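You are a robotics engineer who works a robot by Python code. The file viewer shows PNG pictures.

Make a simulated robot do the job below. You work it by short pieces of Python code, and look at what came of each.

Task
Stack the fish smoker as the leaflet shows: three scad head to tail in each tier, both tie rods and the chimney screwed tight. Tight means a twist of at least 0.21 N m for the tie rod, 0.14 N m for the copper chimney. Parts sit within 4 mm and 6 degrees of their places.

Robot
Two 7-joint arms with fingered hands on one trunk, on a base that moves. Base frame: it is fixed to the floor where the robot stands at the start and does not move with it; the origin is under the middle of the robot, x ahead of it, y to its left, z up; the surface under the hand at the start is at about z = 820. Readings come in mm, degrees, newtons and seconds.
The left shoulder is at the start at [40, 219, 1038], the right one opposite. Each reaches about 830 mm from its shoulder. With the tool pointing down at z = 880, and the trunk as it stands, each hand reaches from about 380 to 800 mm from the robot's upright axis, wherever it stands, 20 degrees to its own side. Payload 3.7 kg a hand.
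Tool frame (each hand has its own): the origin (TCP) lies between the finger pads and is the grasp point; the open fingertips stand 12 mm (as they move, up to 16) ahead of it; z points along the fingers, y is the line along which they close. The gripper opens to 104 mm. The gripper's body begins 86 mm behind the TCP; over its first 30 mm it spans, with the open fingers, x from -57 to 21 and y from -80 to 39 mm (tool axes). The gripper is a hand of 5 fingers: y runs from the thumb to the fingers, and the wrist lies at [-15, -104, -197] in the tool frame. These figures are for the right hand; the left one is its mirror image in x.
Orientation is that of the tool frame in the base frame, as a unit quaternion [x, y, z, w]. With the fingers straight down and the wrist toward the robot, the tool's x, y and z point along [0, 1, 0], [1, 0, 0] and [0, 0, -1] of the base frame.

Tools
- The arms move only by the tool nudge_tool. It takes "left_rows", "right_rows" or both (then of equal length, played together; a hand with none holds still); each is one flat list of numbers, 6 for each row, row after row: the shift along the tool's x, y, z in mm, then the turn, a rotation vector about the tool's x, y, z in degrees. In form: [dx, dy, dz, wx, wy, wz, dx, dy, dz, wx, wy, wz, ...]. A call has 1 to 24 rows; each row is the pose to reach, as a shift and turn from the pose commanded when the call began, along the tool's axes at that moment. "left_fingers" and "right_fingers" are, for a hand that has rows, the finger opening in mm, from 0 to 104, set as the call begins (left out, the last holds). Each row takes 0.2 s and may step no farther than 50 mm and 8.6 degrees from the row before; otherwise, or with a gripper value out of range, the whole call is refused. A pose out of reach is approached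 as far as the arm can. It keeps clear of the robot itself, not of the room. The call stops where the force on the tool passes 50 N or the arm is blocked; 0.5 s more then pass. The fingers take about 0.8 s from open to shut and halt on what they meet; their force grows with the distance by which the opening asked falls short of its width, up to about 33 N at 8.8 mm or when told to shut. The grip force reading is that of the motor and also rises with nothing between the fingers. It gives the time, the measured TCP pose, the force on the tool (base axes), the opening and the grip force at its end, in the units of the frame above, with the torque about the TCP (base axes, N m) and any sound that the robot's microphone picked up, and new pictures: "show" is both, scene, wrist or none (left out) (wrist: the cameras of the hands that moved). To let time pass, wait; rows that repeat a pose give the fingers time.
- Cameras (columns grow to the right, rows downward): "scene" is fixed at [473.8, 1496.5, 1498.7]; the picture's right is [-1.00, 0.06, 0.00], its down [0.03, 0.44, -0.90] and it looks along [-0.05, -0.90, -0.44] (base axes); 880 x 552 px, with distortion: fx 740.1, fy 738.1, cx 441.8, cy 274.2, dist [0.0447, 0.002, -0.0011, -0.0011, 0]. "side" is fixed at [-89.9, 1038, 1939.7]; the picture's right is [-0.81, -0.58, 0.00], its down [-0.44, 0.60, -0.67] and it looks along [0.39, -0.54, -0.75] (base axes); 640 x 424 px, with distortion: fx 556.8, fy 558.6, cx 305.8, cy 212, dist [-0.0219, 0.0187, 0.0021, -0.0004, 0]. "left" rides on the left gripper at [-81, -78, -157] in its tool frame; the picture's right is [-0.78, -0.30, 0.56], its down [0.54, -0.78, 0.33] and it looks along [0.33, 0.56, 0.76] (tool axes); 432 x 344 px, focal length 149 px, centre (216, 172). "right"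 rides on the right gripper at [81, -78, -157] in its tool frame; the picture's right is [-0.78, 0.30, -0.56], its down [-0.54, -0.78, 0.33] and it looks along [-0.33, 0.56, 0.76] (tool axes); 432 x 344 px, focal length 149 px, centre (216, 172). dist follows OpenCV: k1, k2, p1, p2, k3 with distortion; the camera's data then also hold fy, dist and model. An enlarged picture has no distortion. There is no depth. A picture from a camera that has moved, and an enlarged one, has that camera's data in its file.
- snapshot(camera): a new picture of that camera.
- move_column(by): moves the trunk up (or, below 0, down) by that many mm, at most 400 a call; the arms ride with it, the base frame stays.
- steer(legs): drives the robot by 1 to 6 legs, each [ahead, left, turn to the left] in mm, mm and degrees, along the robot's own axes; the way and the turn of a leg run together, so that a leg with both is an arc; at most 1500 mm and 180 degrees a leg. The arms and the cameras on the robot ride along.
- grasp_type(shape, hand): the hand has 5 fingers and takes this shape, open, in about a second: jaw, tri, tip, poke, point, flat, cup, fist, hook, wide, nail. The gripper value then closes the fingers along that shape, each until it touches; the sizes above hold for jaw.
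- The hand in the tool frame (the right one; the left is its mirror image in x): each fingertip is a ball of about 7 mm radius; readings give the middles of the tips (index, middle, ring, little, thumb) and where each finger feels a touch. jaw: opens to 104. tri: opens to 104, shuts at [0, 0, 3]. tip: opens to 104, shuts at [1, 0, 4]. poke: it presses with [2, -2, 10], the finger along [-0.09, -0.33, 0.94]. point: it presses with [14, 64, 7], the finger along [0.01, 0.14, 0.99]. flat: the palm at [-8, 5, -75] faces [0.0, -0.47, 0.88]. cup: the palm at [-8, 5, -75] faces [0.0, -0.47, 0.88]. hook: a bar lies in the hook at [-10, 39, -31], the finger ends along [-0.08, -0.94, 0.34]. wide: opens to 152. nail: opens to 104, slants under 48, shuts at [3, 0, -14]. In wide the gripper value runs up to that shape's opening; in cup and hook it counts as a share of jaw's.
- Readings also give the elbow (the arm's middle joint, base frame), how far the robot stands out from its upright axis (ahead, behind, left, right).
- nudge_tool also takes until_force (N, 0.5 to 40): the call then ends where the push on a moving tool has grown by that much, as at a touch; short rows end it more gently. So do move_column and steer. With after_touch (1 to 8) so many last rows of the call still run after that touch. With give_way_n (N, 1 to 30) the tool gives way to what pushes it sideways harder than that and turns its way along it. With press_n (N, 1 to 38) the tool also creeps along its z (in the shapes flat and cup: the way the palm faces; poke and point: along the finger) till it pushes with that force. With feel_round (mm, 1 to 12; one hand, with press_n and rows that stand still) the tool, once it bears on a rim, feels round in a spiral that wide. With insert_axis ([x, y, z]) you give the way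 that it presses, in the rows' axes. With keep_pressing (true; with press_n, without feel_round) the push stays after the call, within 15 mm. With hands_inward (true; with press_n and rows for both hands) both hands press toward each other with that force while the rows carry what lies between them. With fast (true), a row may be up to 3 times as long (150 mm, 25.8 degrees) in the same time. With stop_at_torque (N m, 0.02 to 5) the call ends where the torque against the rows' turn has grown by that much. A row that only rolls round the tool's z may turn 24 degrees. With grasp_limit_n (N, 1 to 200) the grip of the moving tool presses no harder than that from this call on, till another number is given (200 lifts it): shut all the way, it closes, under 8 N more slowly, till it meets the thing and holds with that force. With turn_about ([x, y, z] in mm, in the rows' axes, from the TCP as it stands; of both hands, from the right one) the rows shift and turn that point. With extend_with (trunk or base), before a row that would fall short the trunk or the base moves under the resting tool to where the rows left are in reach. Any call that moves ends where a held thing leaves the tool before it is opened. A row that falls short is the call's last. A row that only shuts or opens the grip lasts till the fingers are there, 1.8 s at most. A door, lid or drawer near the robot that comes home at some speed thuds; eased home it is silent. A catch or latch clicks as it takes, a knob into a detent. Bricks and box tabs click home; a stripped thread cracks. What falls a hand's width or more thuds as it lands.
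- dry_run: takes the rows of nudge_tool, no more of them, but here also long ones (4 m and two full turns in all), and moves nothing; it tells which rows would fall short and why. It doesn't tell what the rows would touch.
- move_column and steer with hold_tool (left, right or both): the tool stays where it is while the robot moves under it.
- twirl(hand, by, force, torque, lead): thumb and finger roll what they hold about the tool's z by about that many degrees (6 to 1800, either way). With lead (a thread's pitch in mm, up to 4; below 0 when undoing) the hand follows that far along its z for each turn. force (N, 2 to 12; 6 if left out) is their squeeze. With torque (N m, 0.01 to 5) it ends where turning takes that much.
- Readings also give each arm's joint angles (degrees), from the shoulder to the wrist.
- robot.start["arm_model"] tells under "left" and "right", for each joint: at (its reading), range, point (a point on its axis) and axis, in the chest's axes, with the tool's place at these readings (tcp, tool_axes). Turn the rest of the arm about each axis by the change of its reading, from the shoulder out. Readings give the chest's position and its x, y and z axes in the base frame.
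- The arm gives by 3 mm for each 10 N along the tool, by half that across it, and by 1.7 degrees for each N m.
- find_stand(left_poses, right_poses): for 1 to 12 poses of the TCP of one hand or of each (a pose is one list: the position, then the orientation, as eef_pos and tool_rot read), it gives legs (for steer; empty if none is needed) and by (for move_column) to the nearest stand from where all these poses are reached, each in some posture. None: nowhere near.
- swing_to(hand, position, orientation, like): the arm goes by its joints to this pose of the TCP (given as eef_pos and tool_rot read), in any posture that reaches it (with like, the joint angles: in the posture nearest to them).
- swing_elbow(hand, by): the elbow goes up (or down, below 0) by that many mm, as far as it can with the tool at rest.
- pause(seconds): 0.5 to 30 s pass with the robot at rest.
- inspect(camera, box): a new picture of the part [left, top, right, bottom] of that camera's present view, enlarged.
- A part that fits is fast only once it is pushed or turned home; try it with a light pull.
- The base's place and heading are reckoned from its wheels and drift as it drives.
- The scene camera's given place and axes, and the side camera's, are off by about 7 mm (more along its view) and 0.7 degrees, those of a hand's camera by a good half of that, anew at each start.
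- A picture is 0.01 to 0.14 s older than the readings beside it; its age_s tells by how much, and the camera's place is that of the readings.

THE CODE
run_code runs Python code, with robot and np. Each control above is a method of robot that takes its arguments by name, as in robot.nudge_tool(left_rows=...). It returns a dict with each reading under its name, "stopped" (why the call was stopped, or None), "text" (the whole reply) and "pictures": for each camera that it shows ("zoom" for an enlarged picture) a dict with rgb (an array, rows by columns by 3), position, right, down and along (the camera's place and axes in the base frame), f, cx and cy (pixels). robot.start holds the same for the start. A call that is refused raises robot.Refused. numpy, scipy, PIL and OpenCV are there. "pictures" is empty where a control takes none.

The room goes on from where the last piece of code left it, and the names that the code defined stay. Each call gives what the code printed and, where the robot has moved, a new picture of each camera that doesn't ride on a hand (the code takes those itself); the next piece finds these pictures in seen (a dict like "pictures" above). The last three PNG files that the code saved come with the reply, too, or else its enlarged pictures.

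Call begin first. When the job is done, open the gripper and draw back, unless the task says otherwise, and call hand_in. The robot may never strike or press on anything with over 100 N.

Request:
begin()

```text
The code runs in /workdir/runs/start0.
time_s: 0.0
left_eef_pos: [337.7, 490.9, 1102.5]
left_tool_rot: [0.707, 0.707, -0.001, 0.001]
left_wrist_force: [0.0, -0.1, 0.9]
left_wrist_torque: [0.0, -0.01, 0.0]
left_gripper_width: 103.5
left_finger_force: 0.0
left_shape: jaw
left_fingertips: [[-6.4, 58.3, 2.8], [11.2, 59.9, 4.3], [27.9, 60.3, -0.2], [43.5, 56.2, -19.0], [-0.2, -58.6, 1.8]]
left_joint angles: [-4.7, 93.2, 57.1, 97.5, 94.5, -104.9, 10.4]
left_elbow: [55.3, 535.9, 1074.6]
right_eef_pos: [425.0, 25.3, 1058.3]
right_tool_rot: [0.707, 0.707, -0.001, 0.0]
right_wrist_force: [0.1, 0.6, -0.2]
right_wrist_torque: [0.0, 0.01, 0.03]
right_gripper_width: 103.8
right_finger_force: 0.1
right_shape: jaw
right_fingertips: [[6.6, 57.2, 2.9], [-11.6, 59.7, 3.9], [-27.9, 58.7, -0.6], [-43.5, 56.6, -19.6], [0.2, -58.3, 2.4]]
right_joint angles: [104.5, 9.4, -63.0, 100.4, 70.3, -115.2, 81.2]
right_elbow: [342.7, -252.6, 1124.0]
trunk travel left (down, up): [-275.0, 196.0]
robot x, y, heading: [4.0, 0.6, 0.2]
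stands out: [501.0, 409.0, 593.0, 313.0]
chest position: [1.0, 2.0, 1038.2]
chest axes: [[1.0, 0.0, -0.0007], [0.0, 1.0, -0.0023], [0.0007, 0.0023, 1.0]]
at 0 s; pictures: scene, side
```

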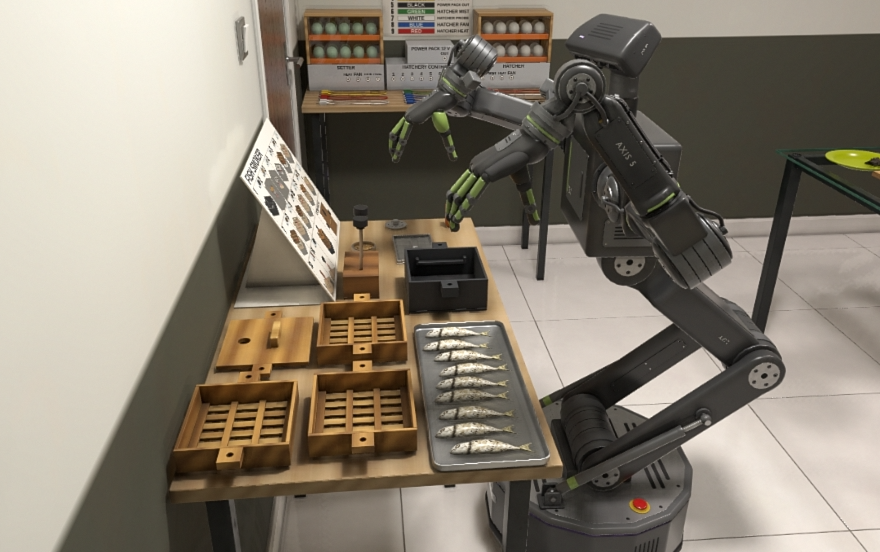

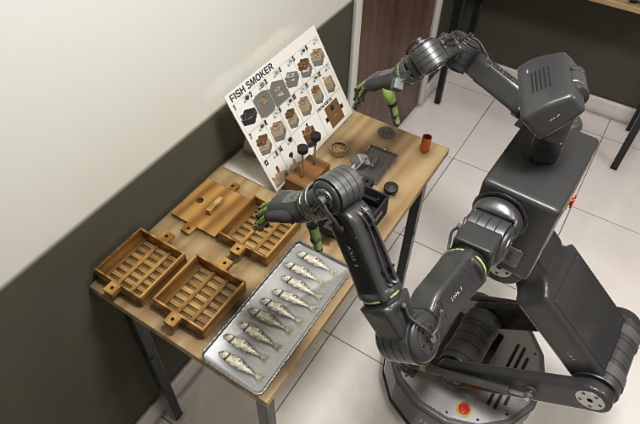

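```python
from PIL import Image
import cv2, json
def save(p,name,scale=1):
    a=p['rgb'] if isinstance(p,dict) else p
    im=Image.fromarray(np.asarray(a).astype(np.uint8))
    if scale!=1: im=im.resize((int(im.width*scale),int(im.height*scale)),Image.LANCZOS)
    im.save(name)
print({k:(v if k not in('pictures','text') else '...') for k,v in robot.start.items()})
r=robot.inspect(camera='side',box=[215,15,365,200]); save(r['pictures']['zoom'],'a.png'); print(r['text'], r['pictures']['zoom']['rgb'].shape)
r=robot.snapshot(camera='left'); save(r['pictures']['left'],'b.png',2)
r=robot.snapshot(camera='right'); save(r['pictures']['right'],'c.png',2)
print({k:v for k,v in r['pictures']['right'].items() if k!='rgb'})
```

```text
{'stopped': None, 'text': '...', 'time_s': 0.0, 'left_eef_pos': [337.7, 490.9, 1102.5], 'left_tool_rot': [0.707, 0.707, -0.001, 0.001], 'left_wrist_force': [0.0, -0.1, 0.9], 'left_wrist_torque': [0.0, -0.01, 0.0], 'left_gripper_width': 103.5, 'left_finger_force': 0.0, 'left_shape': 'jaw', 'left_fingertips': [[-6.4, 58.3, 2.8], [11.2, 59.9, 4.3], [27.9, 60.3, -0.2], [43.5, 56.2, -19.0], [-0.2, -58.6, 1.8]], 'left_joint angles': [-4.7, 93.2, 57.1, 97.5, 94.5, -104.9, 10.4], 'left_elbow': [55.3, 535.9, 1074.6], 'right_eef_pos': [425.0, 25.3, 1058.3], 'right_tool_rot': [0.707, 0.707, -0.001, 0.0], 'right_wrist_force': [0.1, 0.6, -0.2], 'right_wrist_torque': [0.0, 0.01, 0.03], 'right_gripper_width': 103.8, 'right_finger_force': 0.1, 'right_shape': 'jaw', 'right_fingertips': [[6.6, 57.2, 2.9], [-11.6, 59.7, 3.9], [-27.9, 58.7, -0.6], [-43.5, 56.6, -19.6], [0.2, -58.3, 2.4]], 'right_joint angles': [104.5, 9.4, -63.0, 100.4, 70.3, -115.2, 81.2], 'right_elbow': [342.7, -252.6, 1124.0], 'trunk travel left (down, up)': [-275.0, 196.0], 'robot x, y, heading': [4.0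, 0.6, 0.2], 'stands out': [501.0, 409.0, 593.0, 313.0], 'chest position': [1.0, 2.0, 1038.2], 'chest axes': [[1.0, 0.0, -0.0007], [0.0, 1.0, -0.0023], [0.0007, 0.0023, 1.0]], 'pictures': '...', 'arm_model': {'left': {'at': [-4.66, 93.25, 57.07, 97.46, 94.48, -104.89, 10.44], 'range': [[-66.0, 170.0], [-23.0, 147.0], [-147.0, 147.0], [2.0, 144.0], [-164.0, 164.0], [-115.0, 115.0], [-172.0, 172.0]], 'point': [[39.3, 148.3, 1.0], [39.3, 216.8, 1.1], [39.7, 311.8, 6.7], [52.9, 532.4, 35.6], [111.1, 535.4, 111.6], [231.3, 499.8, 266.3], [264.5, 500.0, 222.4]], 'axis': [[0.0, -1.0, -0.0023], [0.9968, 0.0002, -0.0805], [-0.0046, -0.9983, -0.0587], [0.7929, 0.0322, -0.6085], [-0.6036, 0.1785, -0.777], [-0.1454, -0.9829, -0.1129], [-0.6024, -0.0026, 0.7982]], 'slides': [False, False, False, False, False, False, False], 'tcp': [335.9, 485.5, 69.1], 'tool_axes': [[0.0008, 1.0, 0.0038], [1.0, -0.0008, 0.0008], [0.0008, 0.0038, -1.0]]}, 'right': {'at': [104.53, 9.41, -62.95, 100.36, 70.28, -115.17, 81.19], 'range': [[-66.0, 170.0], [-23.0, 147.0], [-147.0, 147.0], [2.0, 144.0], [-164.0, 164.0], [-115.0, 115.0], [-172.0, 172.0]], 'point': [[39.3, -153.0, 0.3], [39.3, -221.5, 0.1], [130.1, -237.1, 23.7], [342.7, -256.0, 88.3], [347.9, -172.4, 134.8], [318.9, 5.4, 219.7], [352.0, 5.5, 175.8]], 'axis': [[0.0, -1.0, -0.0023], [0.2516, 0.0022, -0.9678], [0.9548, -0.164, 0.2478], [-0.296, -0.4505, 0.8423], [-0.1457, 0.8928, 0.4263], [0.7888, -0.1553, 0.5947], [0.6024, 0.0031, -0.7982]], 'slides': [False, False, False, False, False, False, False], 'tcp': [423.5, 21.1, 22.6], 'tool_axes': [[-0.0002, 1.0, 0.0038], [1.0, 0.0002, 0.0008], [0.0008, 0.0038, -1.0]]}}}
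2.28 times; it has an f, cx and cy of its own (422, 640, 3)
{'position': array([ 346.9,  108.7, 1215.8]), 'right': array([ 0.2961, -0.7767,  0.5559]), 'down': array([-0.7773, -0.5342, -0.3323]), 'along': array([ 0.5551, -0.3338, -0.7619]), 'f': 149.3, 'cx': 216.0, 'cy': 172.0, 'age_s': 0.046}
at 0 s; pictures: a.png, b.png, c.png
```

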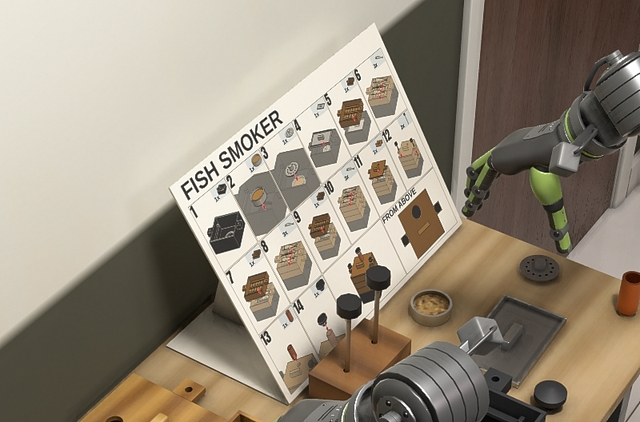

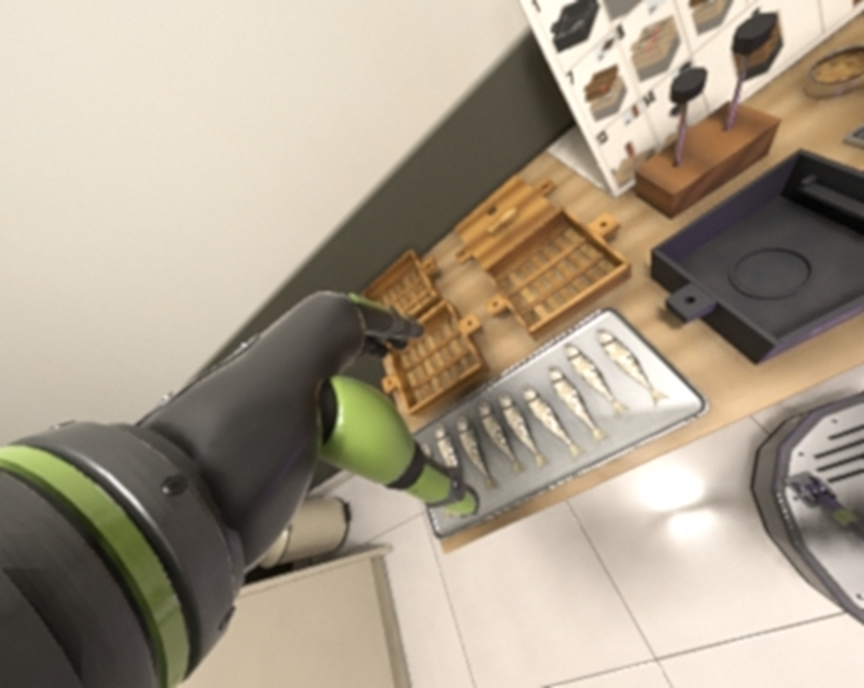

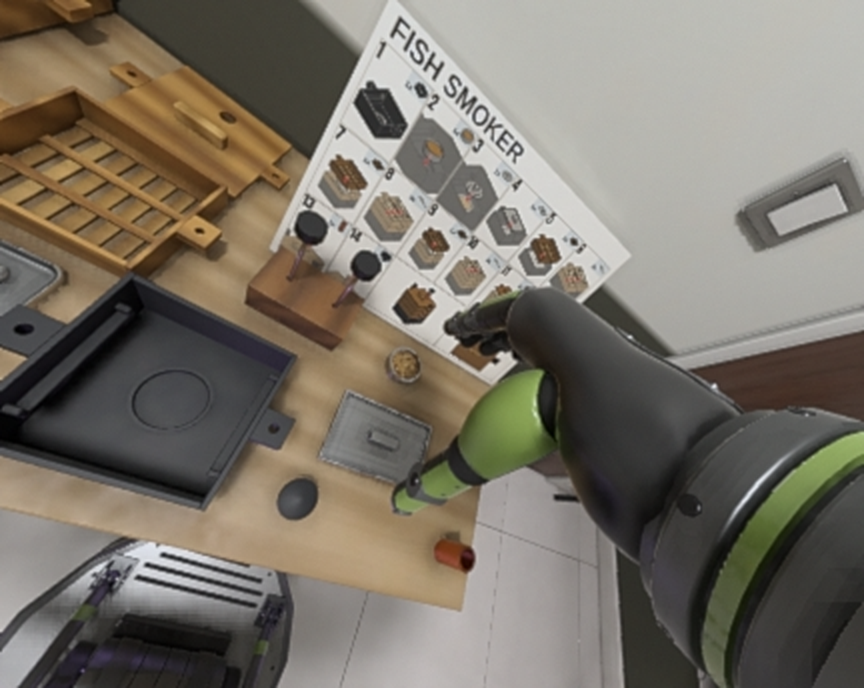

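```python
r=robot.inspect(camera='right',box=[135,0,320,195]); save(r['pictures']['zoom'],'a.png',2); print(r['text'], r['pictures']['zoom']['rgb'].shape)
r=robot.inspect(camera='side',box=[220,60,320,130]); save(r['pictures']['zoom'],'b.png',1.5); print(r['text'])
r=robot.inspect(camera='side',box=[270,35,370,135]); save(r['pictures']['zoom'],'c.png',1.5); print(r['text'])
```

```text
1.76 times; it has an f, cx and cy of its own (344, 432, 3)
6.01 times; it has an f, cx and cy of its own
4.21 times; it has an f, cx and cy of its own
at 0 s; pictures: a.png, b.png, c.png
```

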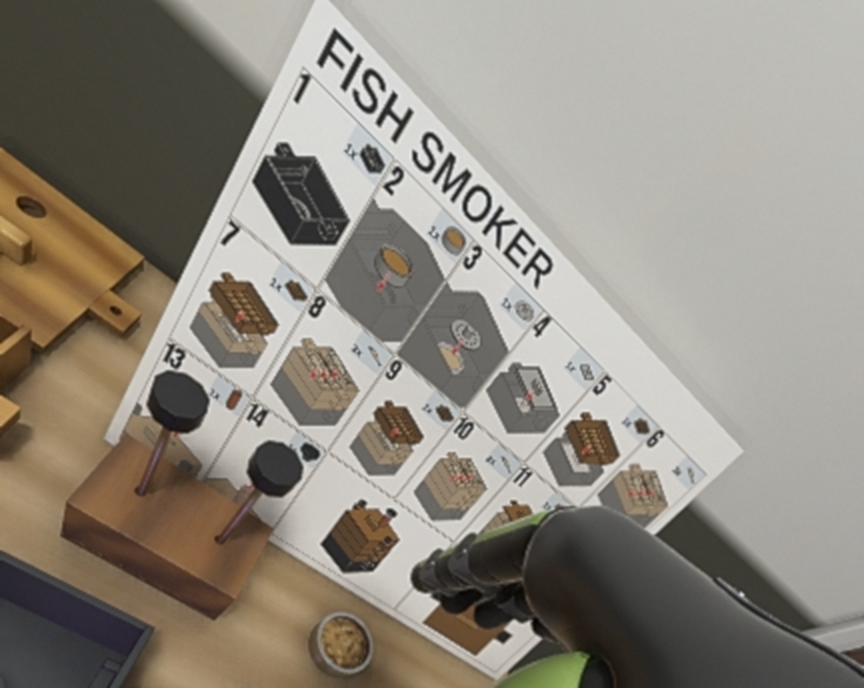

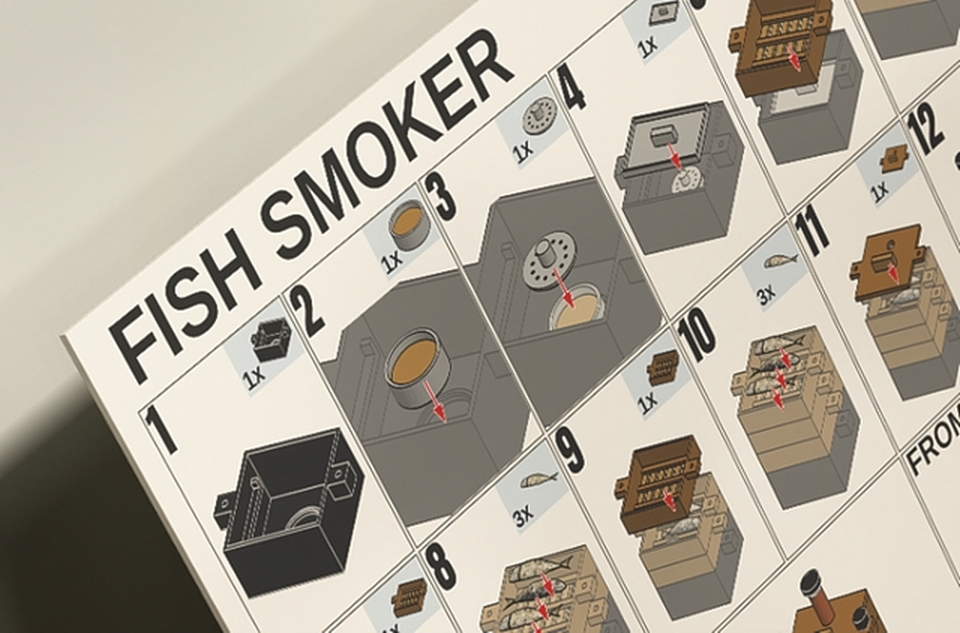

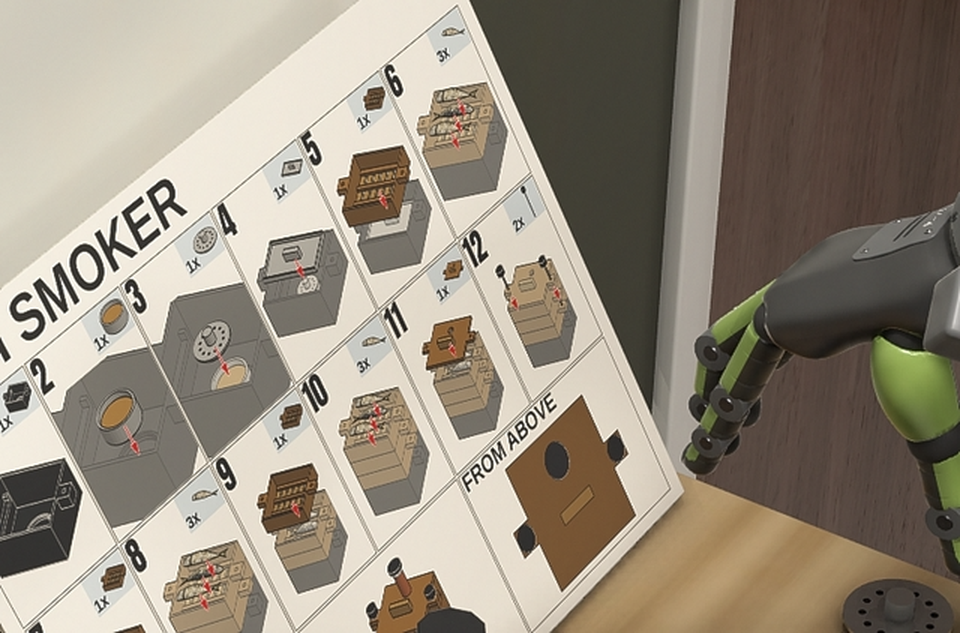

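```python
from scipy.spatial.transform import Rotation as Rot
def cam_ray(p,u,v):
    f=p['f']; fy=p.get('fy',f)
    x=(u-p['cx'])/f; y=(v-p['cy'])/fy
    if p.get('dist') is not None and np.any(np.array(p['dist'])!=0):
        K=np.array([[f,0,p['cx']],[0,fy,p['cy']],[0,0,1.]])
        x,y=cv2.undistortPoints(np.array([[[u,v]]],float),K,np.array(p['dist'],float))[0,0]
    d=np.array(p['right'])*x+np.array(p['down'])*y+np.array(p['along'])
    return np.array(p['position'],float), d/np.linalg.norm(d)
def on_z(p,u,v,z):
    o,d=cam_ray(p,u,v); return o+d*(z-o[2])/d[2]
def proj(p,X):
    X=np.asarray(X,float); sh=X.shape
    D=X.reshape(-1,3)-np.array(p['position'])
    x=D@np.array(p['right']); y=D@np.array(p['down']); z=D@np.array(p['along'])
    x=x/z;y=y/z
    if p.get('dist') is not None:
        k1,k2,p1,p2,k3=p['dist']; r2=x*x+y*y; rad=1+k1*r2+k2*r2**2+k3*r2**3
        x,y=x*rad+2*p1*x*y+p2*(r2+2*x*x), y*rad+p1*(r2+2*y*y)+2*p2*x*y
    uv=np.stack([p['f']*x+p['cx'],p.get('fy',p['f'])*y+p['cy']],-1)
    uv[z<=0]=-1e4
    return uv.reshape(sh[:-1]+(2,))
def tri(obs):
    A=np.zeros((3,3));b=np.zeros(3); rs=[]
    for p,u,v in obs:
        o,d=cam_ray(p,u,v); M=np.eye(3)-np.outer(d,d); A+=M;b+=M@o; rs.append((o,d))
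    X=np.linalg.solve(A,b)
    return X,[round(float(np.linalg.norm(np.cross(X-o,d))),1) for o,d in rs]
def warp_plane(ps,O,U,V,w,h):
    # O origin, U,V per-pixel vectors
    if isinstance(ps,dict): ps=[ps]
    jj,ii=np.meshgrid(np.arange(w),np.arange(h))
    X=np.array(O)+jj[...,None]*np.array(U)+ii[...,None]*np.array(V)
    out=np.zeros((h,w,3),np.uint8)
    for p in ps:
        uv=proj(p,X).astype(np.float32)
        img=np.asarray(p['rgb']).astype(np.uint8)
        m=(uv[...,0]>=0)&(uv[...,0]<=img.shape[1]-1)&(uv[...,1]>=0)&(uv[...,1]<=img.shape[0]-1)
        o=cv2.remap(img,uv[...,0],uv[...,1],cv2.INTER_CUBIC)
        out[m]=o[m]
    return out
S0=robot.start['pictures']
print({k:v for k,v in S0['side'].items() if k!='rgb'}); print({k:v for k,v in S0['scene'].items() if k!='rgb'})
for a,b in [((224,99),(240,176)),((314,26),(267,118)),((352,112),(340,222)),((277,191),(334,300))]:
    print(tri([(S0['side'],*a),(S0['scene'],*b)]))
zs=[]
for x in (220,290):
    for y in (20,75,130):
        zs.append(robot.inspect(camera='side',box=[x,y,x+100,y+66])['pictures']['zoom'])
print({k:v for k,v in zs[0].items() if k!='rgb'})
```

```text
{'position': array([ -89.9, 1038. , 1939.7]), 'right': array([-0.8112, -0.5847,  0.    ]), 'down': array([-0.4357,  0.6045, -0.6669]), 'along': array([ 0.39  , -0.541 , -0.7451]), 'f': 556.8, 'cx': 305.8, 'cy': 212.0, 'fy': 558.6, 'dist': array([-0.0219,  0.0187,  0.0021, -0.0004,  0.    ]), 'model': 'radial', 'age_s': 0.111}
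{'position': array([ 473.8, 1496.5, 1498.7]), 'right': array([-0.9982,  0.0599,  0.    ]), 'down': array([ 0.0263,  0.4381, -0.8986]), 'along': array([-0.0538, -0.8969, -0.4388]), 'f': 740.1, 'cx': 441.8, 'cy': 274.2, 'fy': 738.1, 'dist': array([ 0.0447,  0.002 , -0.0011, -0.0011,  0.    ]), 'model': 'radial', 'age_s': 0.094}
(array([ 753.71677978,  222.9287952 , 1079.10438684]), [0.0, 0.0])
(array([ 771.32025953, -200.33963932, 1077.96821992]), [2.3, 2.3])
(array([ 624.99524495, -211.24074818,  816.90982633]), [3.9, 3.9])
(array([607.78901923, 207.53483996, 818.3614707 ]), [0.5, 0.5])
{'position': array([ -89.9, 1038. , 1939.7]), 'right': array([-0.8112, -0.5847,  0.    ]), 'down': array([-0.4357,  0.6045, -0.6669]), 'along': array([ 0.39  , -0.541 , -0.7451]), 'f': 3541.0, 'cx': 548.4, 'cy': 1223.3, 'age_s': 0.111}
at 0 s; pictures: 011_zoom.png, 012_zoom.png, 013_zoom.png
```

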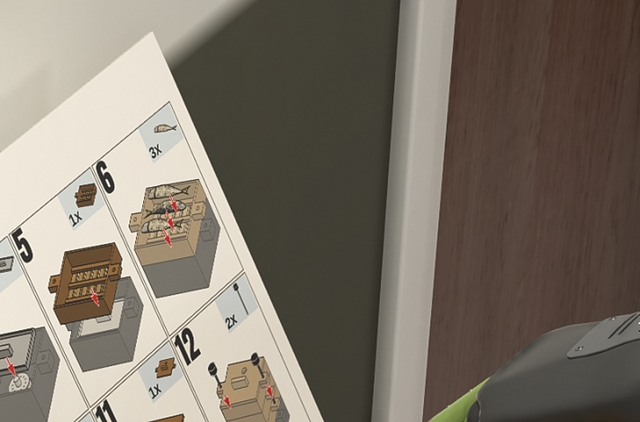

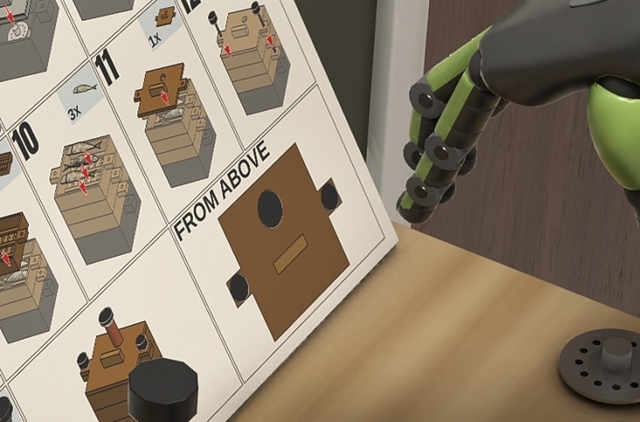

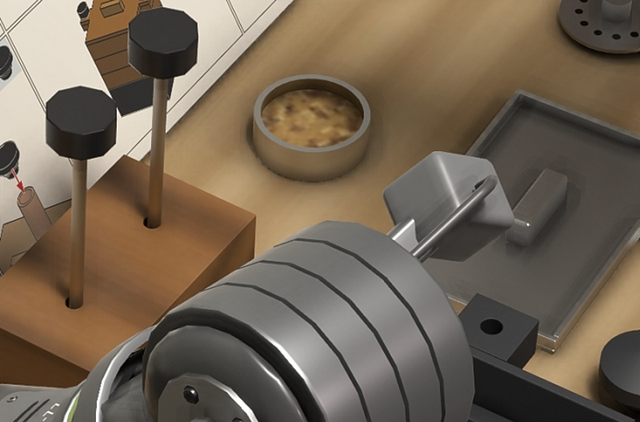

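```python
TL=np.array([753.7,222.9,1079.1]);TR=np.array([771.3,-200.3,1078.]);BL=np.array([607.8,207.5,818.4])
U=(TR-TL)/np.linalg.norm(TR-TL);V=(BL-TL);V-=U*(V@U);V/=np.linalg.norm(V)
img=warp_plane(zs,TL,U*0.2,V*0.2,2150,1520)
save(img[200:1120,0:1100],'a.png');save(img[200:1120,1050:2150],'b.png');save(img[1000:1520,0:2150],'c.png',0.8)
```

```text
at 0 s; pictures: a.png, b.png, c.png
```

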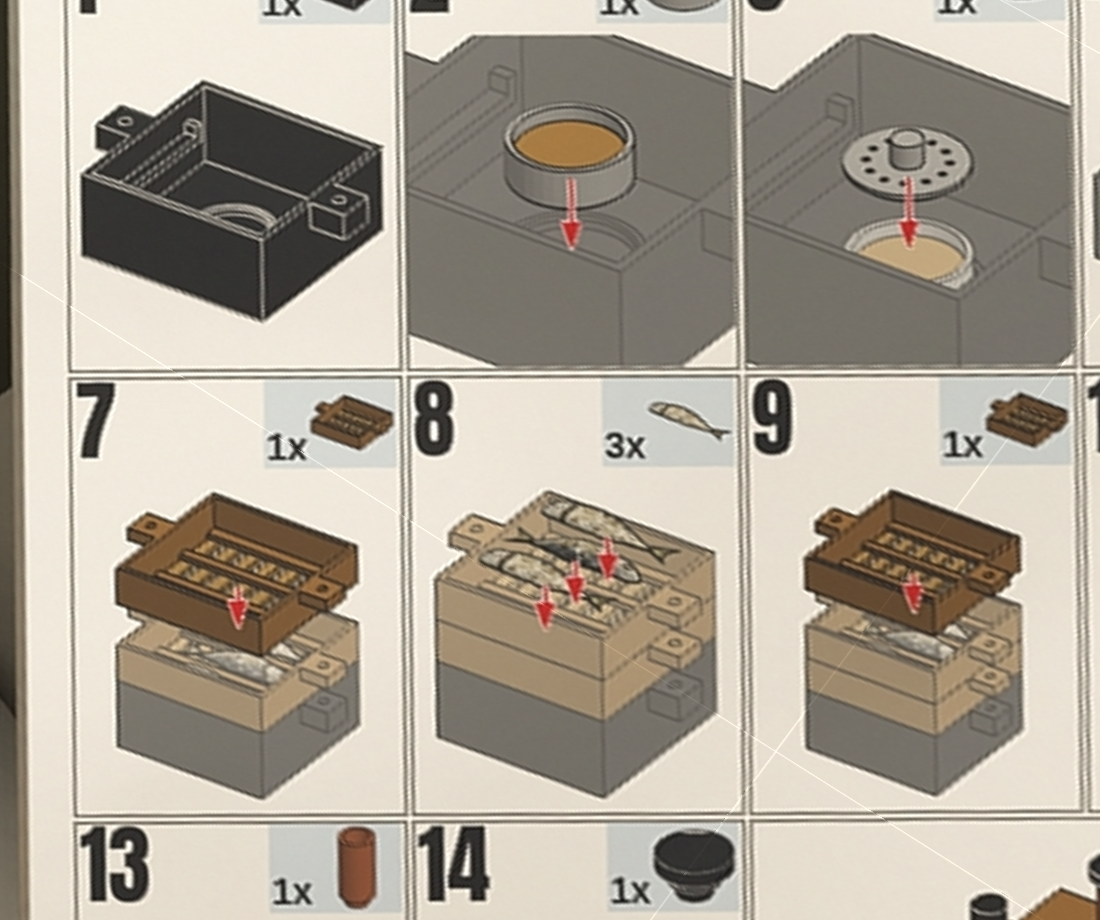

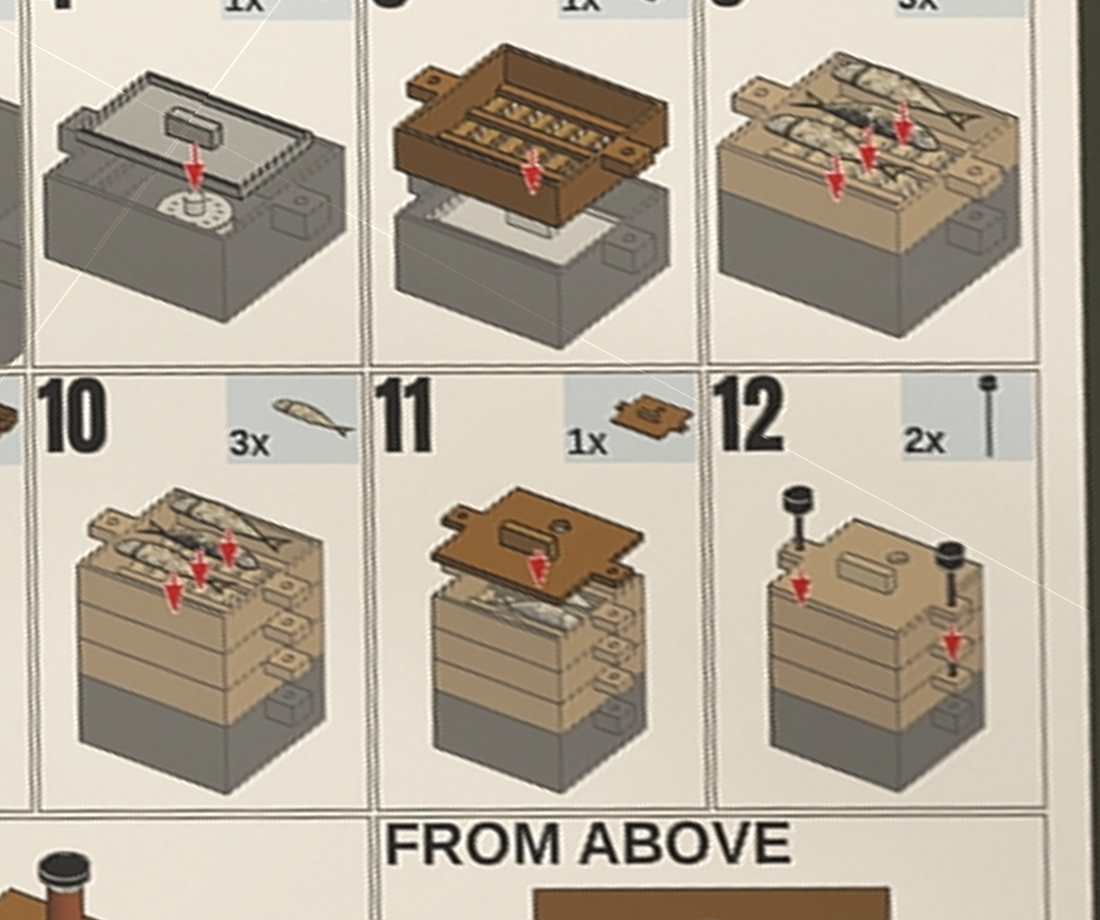

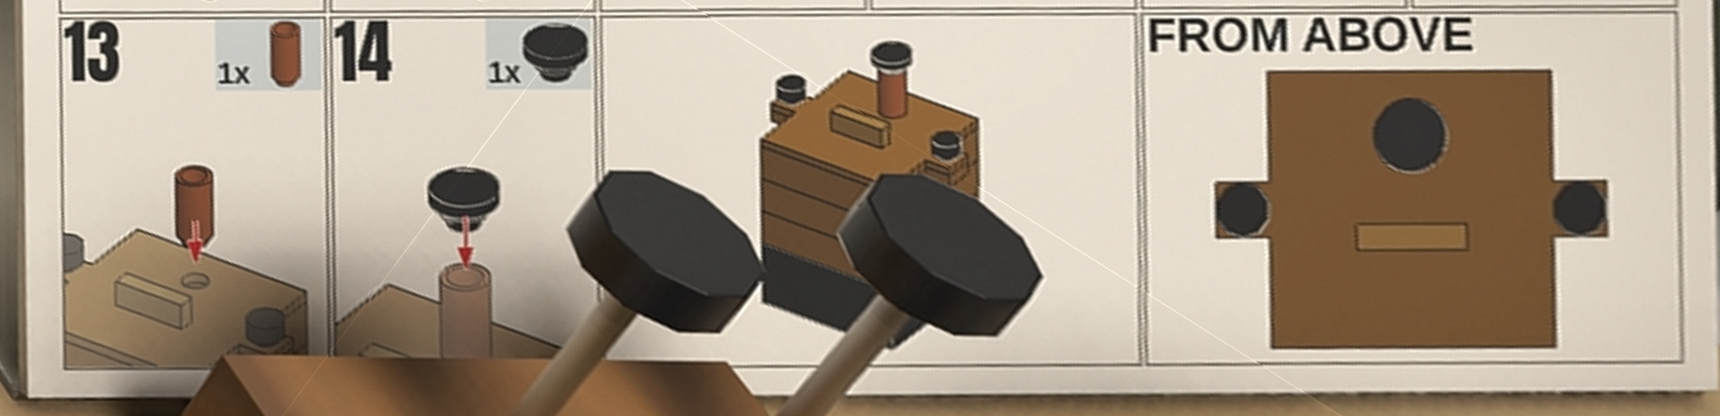

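```python
def zoom(cam,box):
    return robot.inspect(camera=cam,box=[int(b) for b in box])['pictures']['zoom']
z1=zoom('scene',[330,195,500,325]); save(z1,'a.png',1.3)
z2=zoom('scene',[165,290,425,480]); save(z2,'b.png',1.3)
z3=zoom('scene',[400,310,570,480]); save(z3,'c.png',1.3)
```

```text
at 0 s; pictures: a.png, b.png, c.png
```

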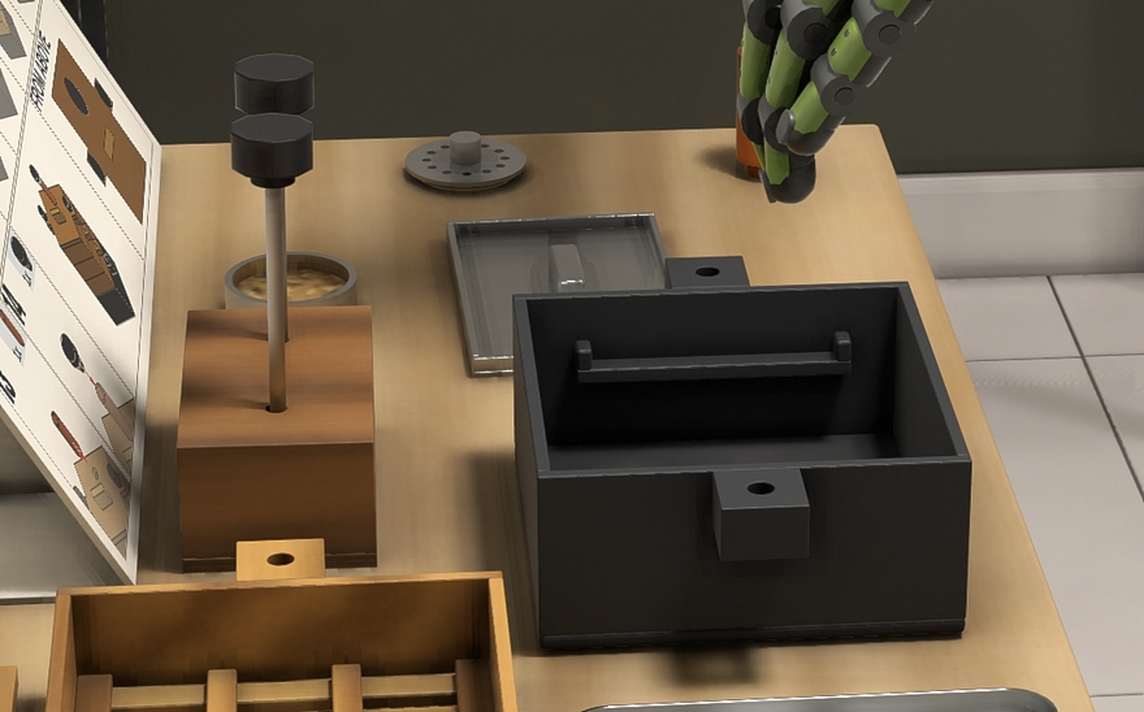

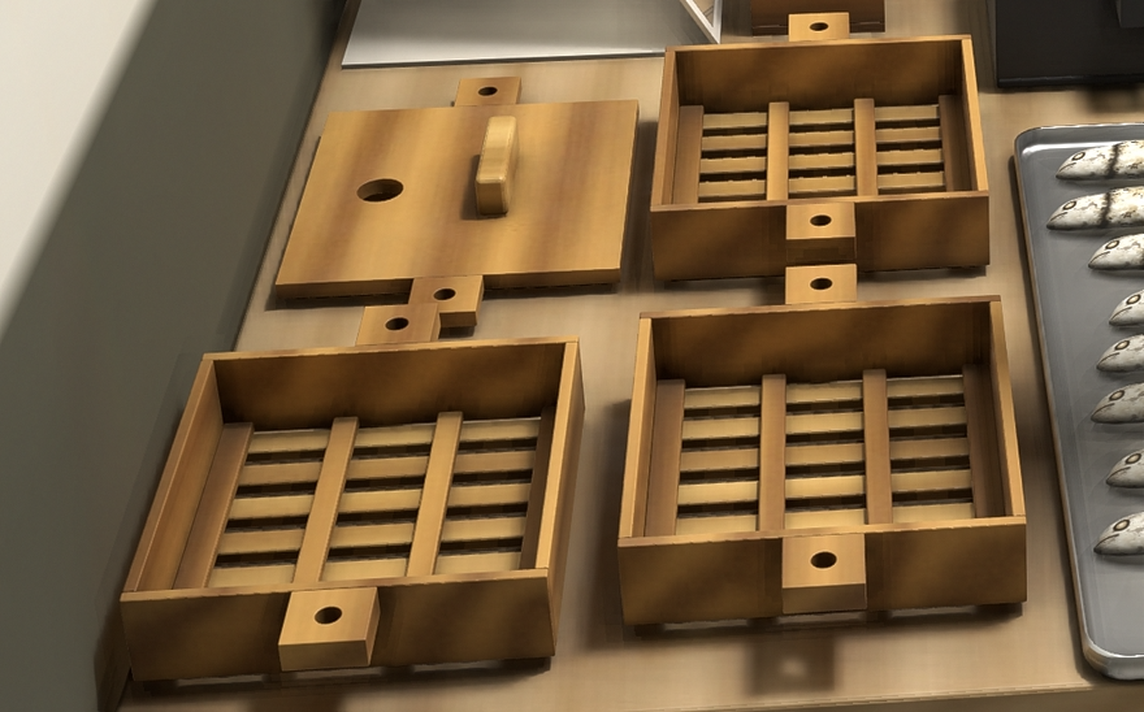

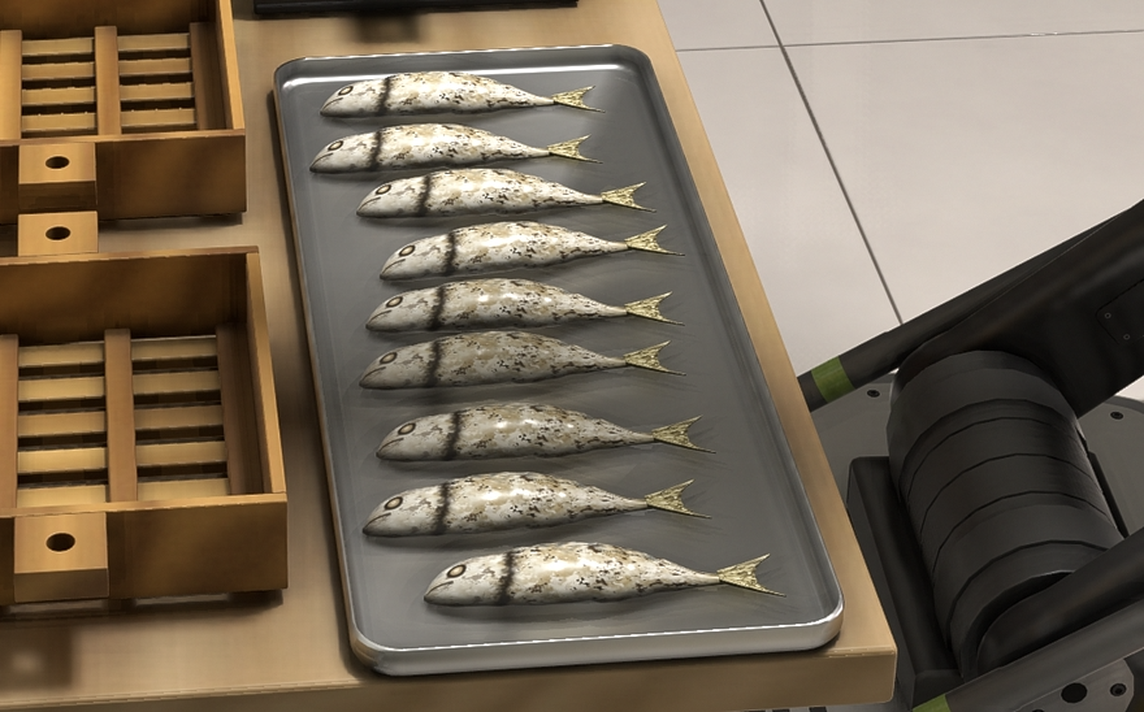

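```python
z4=zoom('right',[0,125,160,265]); save(z4,'a.png',2)
z5=zoom('right',[125,165,255,300]); save(z5,'b.png',2)
z6=zoom('side',[345,115,450,210]); save(z6,'c.png',1.5)
```

```text
at 0 s; pictures: a.png, b.png, c.png
```

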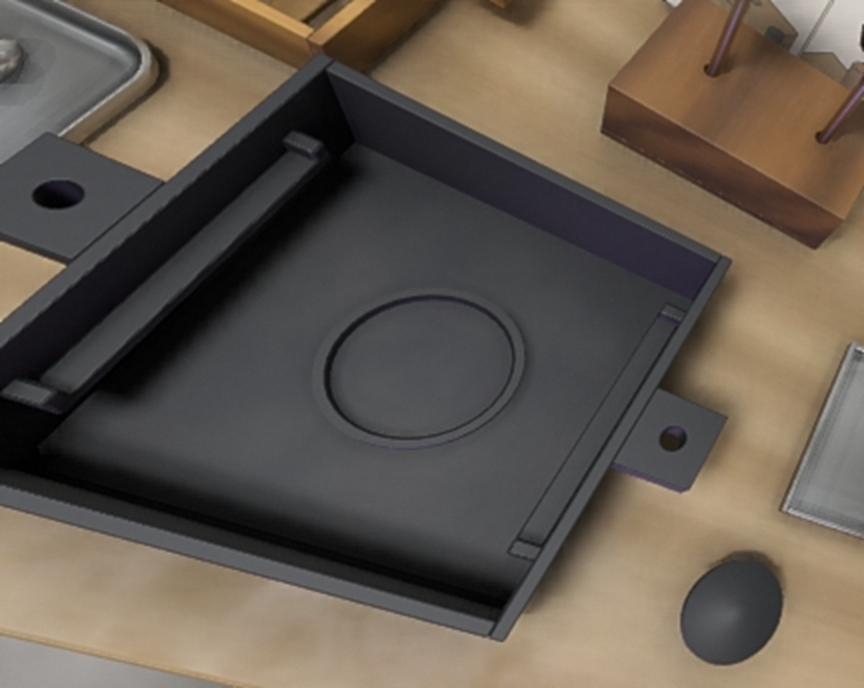

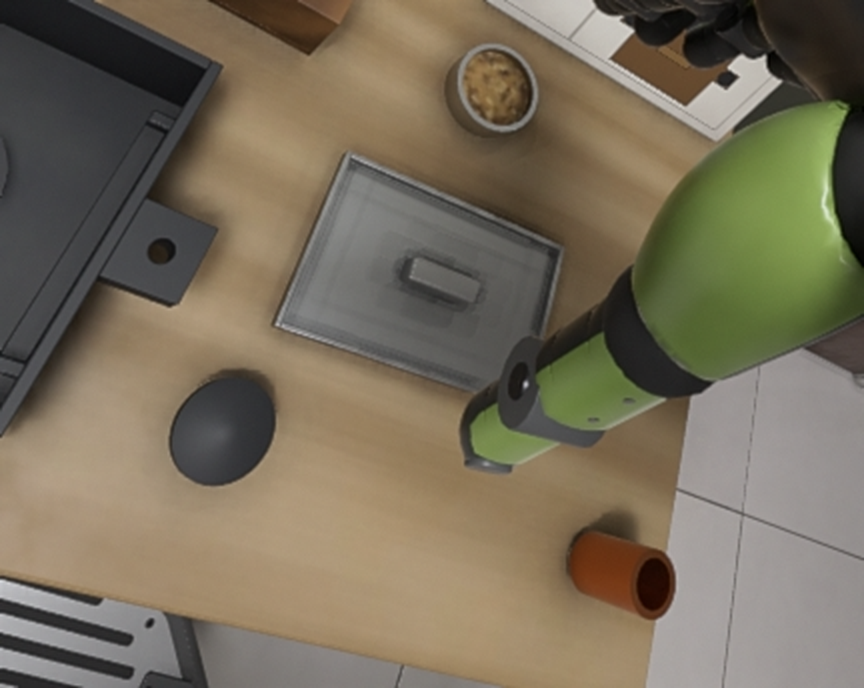

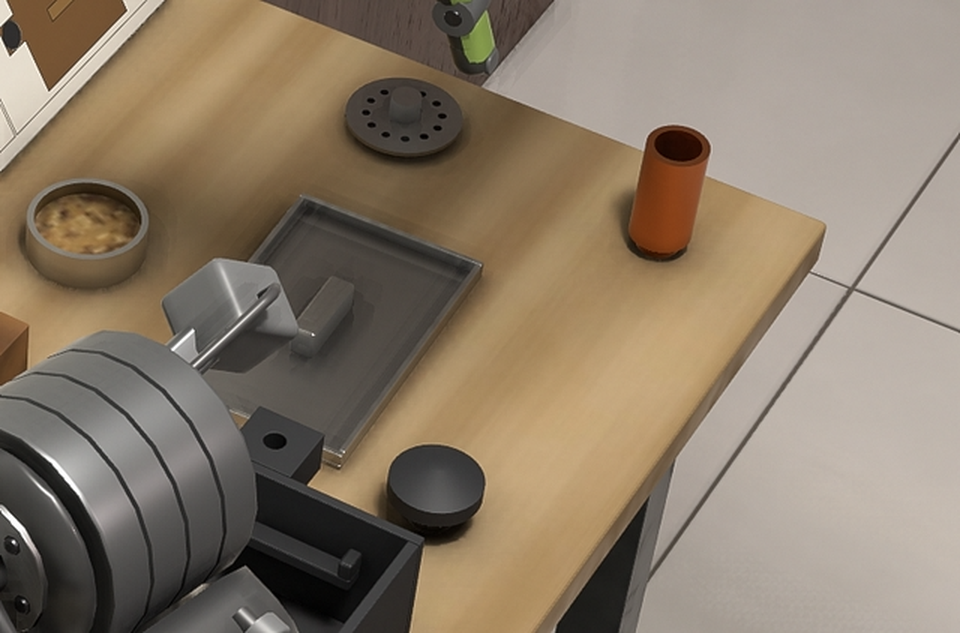

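```python
def topview(ps,z,x0,x1,y0,y1,s=2,grid=50,marks=None):
    # picture: up = +x, left = +y ; s px per mm
    w=int((y1-y0)*s);h=int((x1-x0)*s)
    img=warp_plane(ps,[x1,y1,z],[0,-1/s,0],[-1/s,0,0],w,h)
    img=np.ascontiguousarray(img)
    if grid:
        ov=img.copy()
        for x in range(int(np.ceil(x0/grid))*grid,int(x1)+1,grid):
            v=int(round((x1-x)*s)); cv2.line(ov,(0,v),(w,v),(0,255,255),1)
        for y in range(int(np.ceil(y0/grid))*grid,int(y1)+1,grid):
            u=int(round((y1-y)*s)); cv2.line(ov,(u,0),(u,h),(0,255,255),1)
        img=cv2.addWeighted(img,0.7,ov,0.3,0)
        for x in range(int(np.ceil(x0/grid))*grid,int(x1)+1,grid):
            v=int(round((x1-x)*s)); cv2.putText(img,str(x),(2,v-2),0,0.45,(255,255,0),1)
        for y in range(int(np.ceil(y0/grid))*grid,int(y1)+1,grid):
            u=int(round((y1-y)*s)); cv2.putText(img,str(y),(u+2,12),0,0.45,(255,255,0),1)
    for m in marks or []:
        cv2.drawMarker(img,(int(round((y1-m[1])*s)),int(round((x1-m[0])*s))),(255,0,0),cv2.MARKER_CROSS,12,1)
    return img
save(topview([S0['scene'],z1,z2,z3],820,250,900,-350,750,1.2),'a.png')
save(topview([S0['side'],z6],820,250,900,-350,750,1.2),'b.png')
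R0=robot.snapshot(camera='right')['pictures']['right'];L0=robot.snapshot(camera='left')['pictures']['left']
save(topview([R0,z4,z5],820,250,900,-350,750,1.2),'c.png')
```

```text
at 0 s; pictures: a.png, b.png, c.png
```

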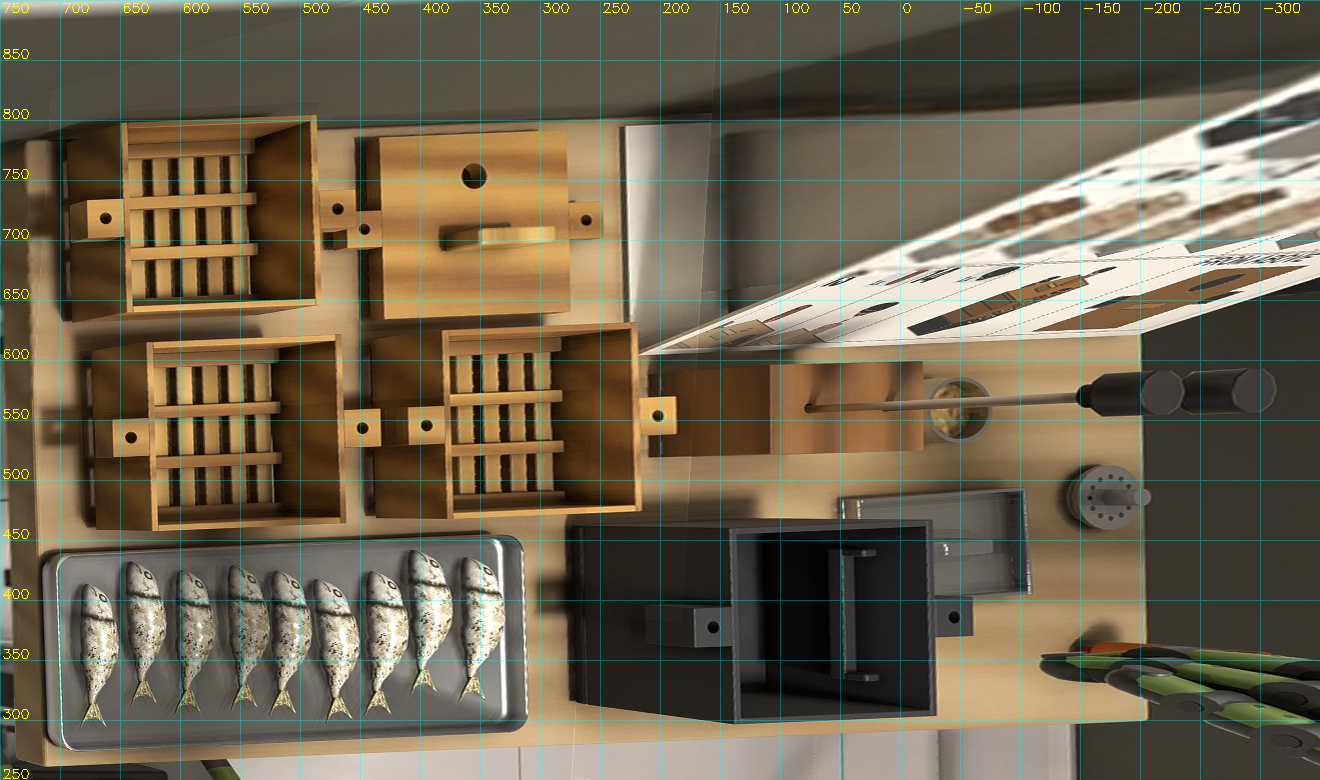

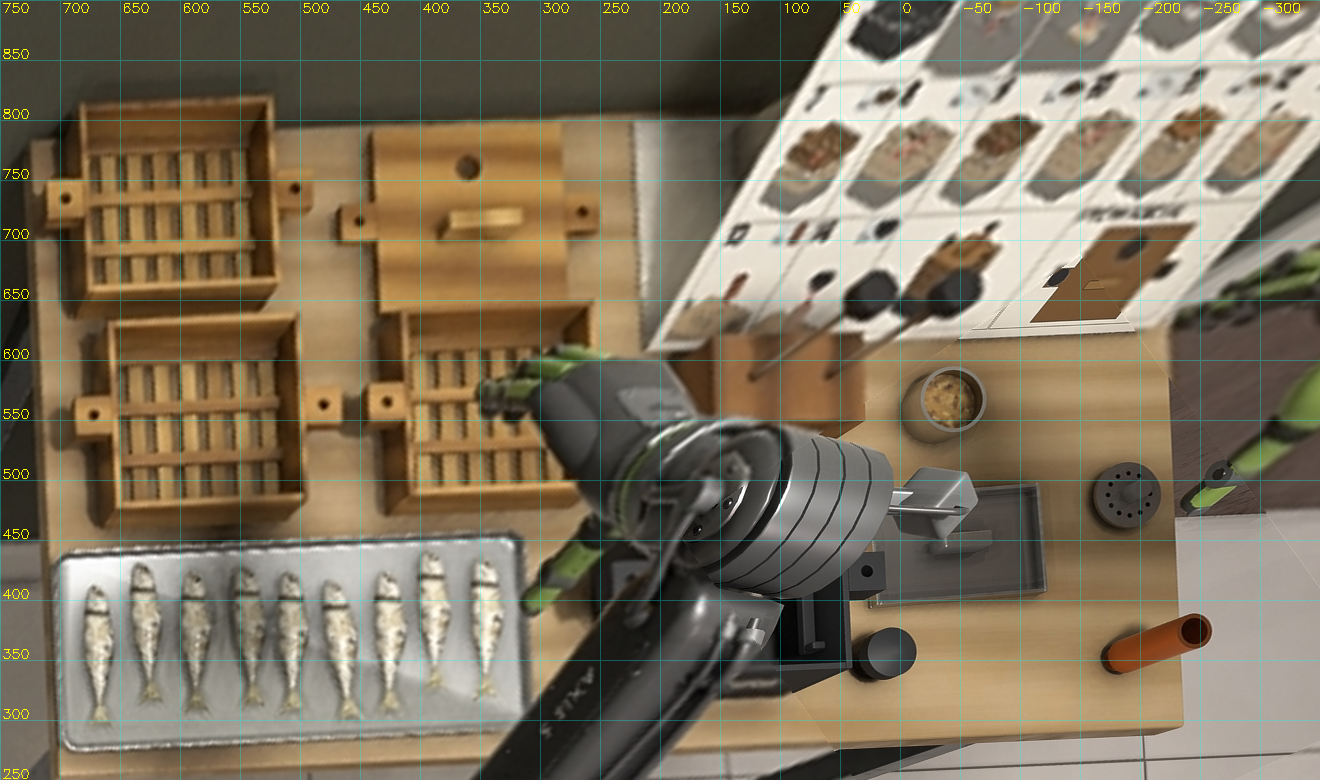

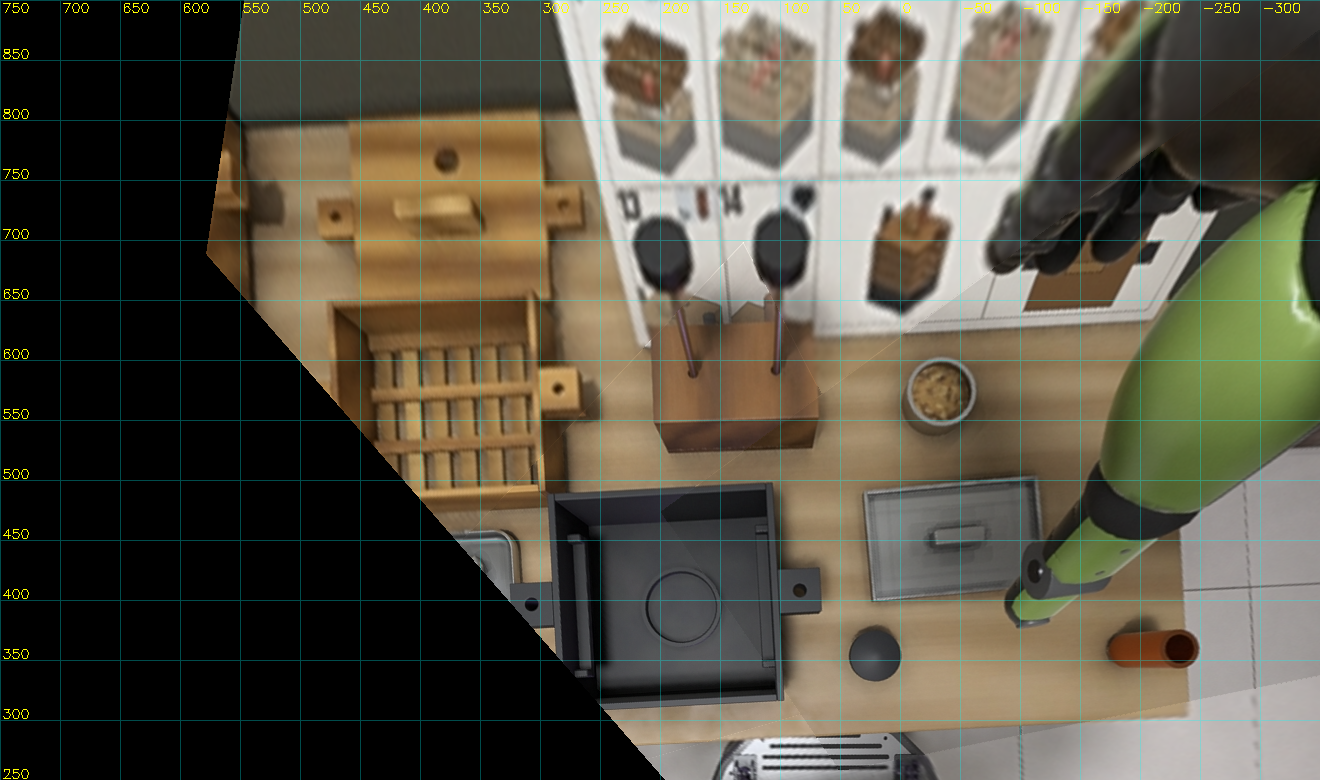

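```python
ST=dict(robot.start)
LOG=[]
def upd(r):
    for k,v in r.items():
        if k not in('pictures',): ST[k]=v
    return r
def pose(h): return np.array(ST[h+'_eef_pos'],float), Rot.from_quat(ST[h+'_tool_rot'])
def Rdown(yaw=0,tilt=0,roll=0):
    # yaw: direction of tool y (deg, ccw from +x); tilt about tool x; roll about tool y
    R0=Rot.from_matrix(np.array([[0,1,0],[1,0,0],[0,0,-1]],float).T)
    return Rot.from_euler('z',yaw,degrees=True)*R0*Rot.from_rotvec([tilt,0,0],degrees=True)*Rot.from_rotvec([0,roll,0],degrees=True)
def P7(p,R): return [float(x) for x in p]+[float(x) for x in R.as_quat()]
for name,h,p,yaw in [('cup','right',[565,-32,835],0),('cuplid','right',[487,-180,835],0),('fire','right',[392,182,835],0),('fire45','right',[392,182,835],45),('fireL','left',[392,182,900],0),('tierC','left',[715,620,835],0),('tierB','left',[540,595,835],0),('lid','left',[705,370,845],0),('fishL','left',[380,670,830],-90),('fishL1','left',[380,350,830],-90),('fishR','right',[380,400,830],90),('fishL+90','left',[380,400,830],90),('chim','right',[358,-183,860],0),('rod','right',[560,105,1010],0),('rodtop','right',[395,90,1230],0),('rodtopL','left',[390,274,1230],0)]:
    r=robot.find_stand(**{h+'_poses':[P7(p,Rdown(yaw))]})
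    print(name,r if not isinstance(r,dict) else r.get('text'))
```

```text
cup legs: []
by: 0.0
cuplid legs: []
by: 0.0
fire legs: []
by: 0.0
fire45 legs: []
by: 0.0
fireL legs: []
by: 0.0
tierC legs: [[150.0, 225.0, 0.0]]
by: 0.0
tierB legs: [[75.0, 75.0, 0.0]]
by: 0.0
lid legs: [[75.0, 75.0, 0.0]]
by: 0.0
fishL legs: [[75.0, 150.0, 0.0]]
by: 0.0
fishL1 legs: []
by: 0.0
fishR legs: [[75.0, 150.0, 0.0]]
by: 0.0
fishL+90 legs: []
by: 0.0
chim legs: []
by: -100.0
rod legs: [[75.0, 0.0, 0.0]]
by: 0.0
rodtop legs: []
by: 100.0
rodtopL legs: []
by: 0.0
at 0 s; pictures: scene, side
```

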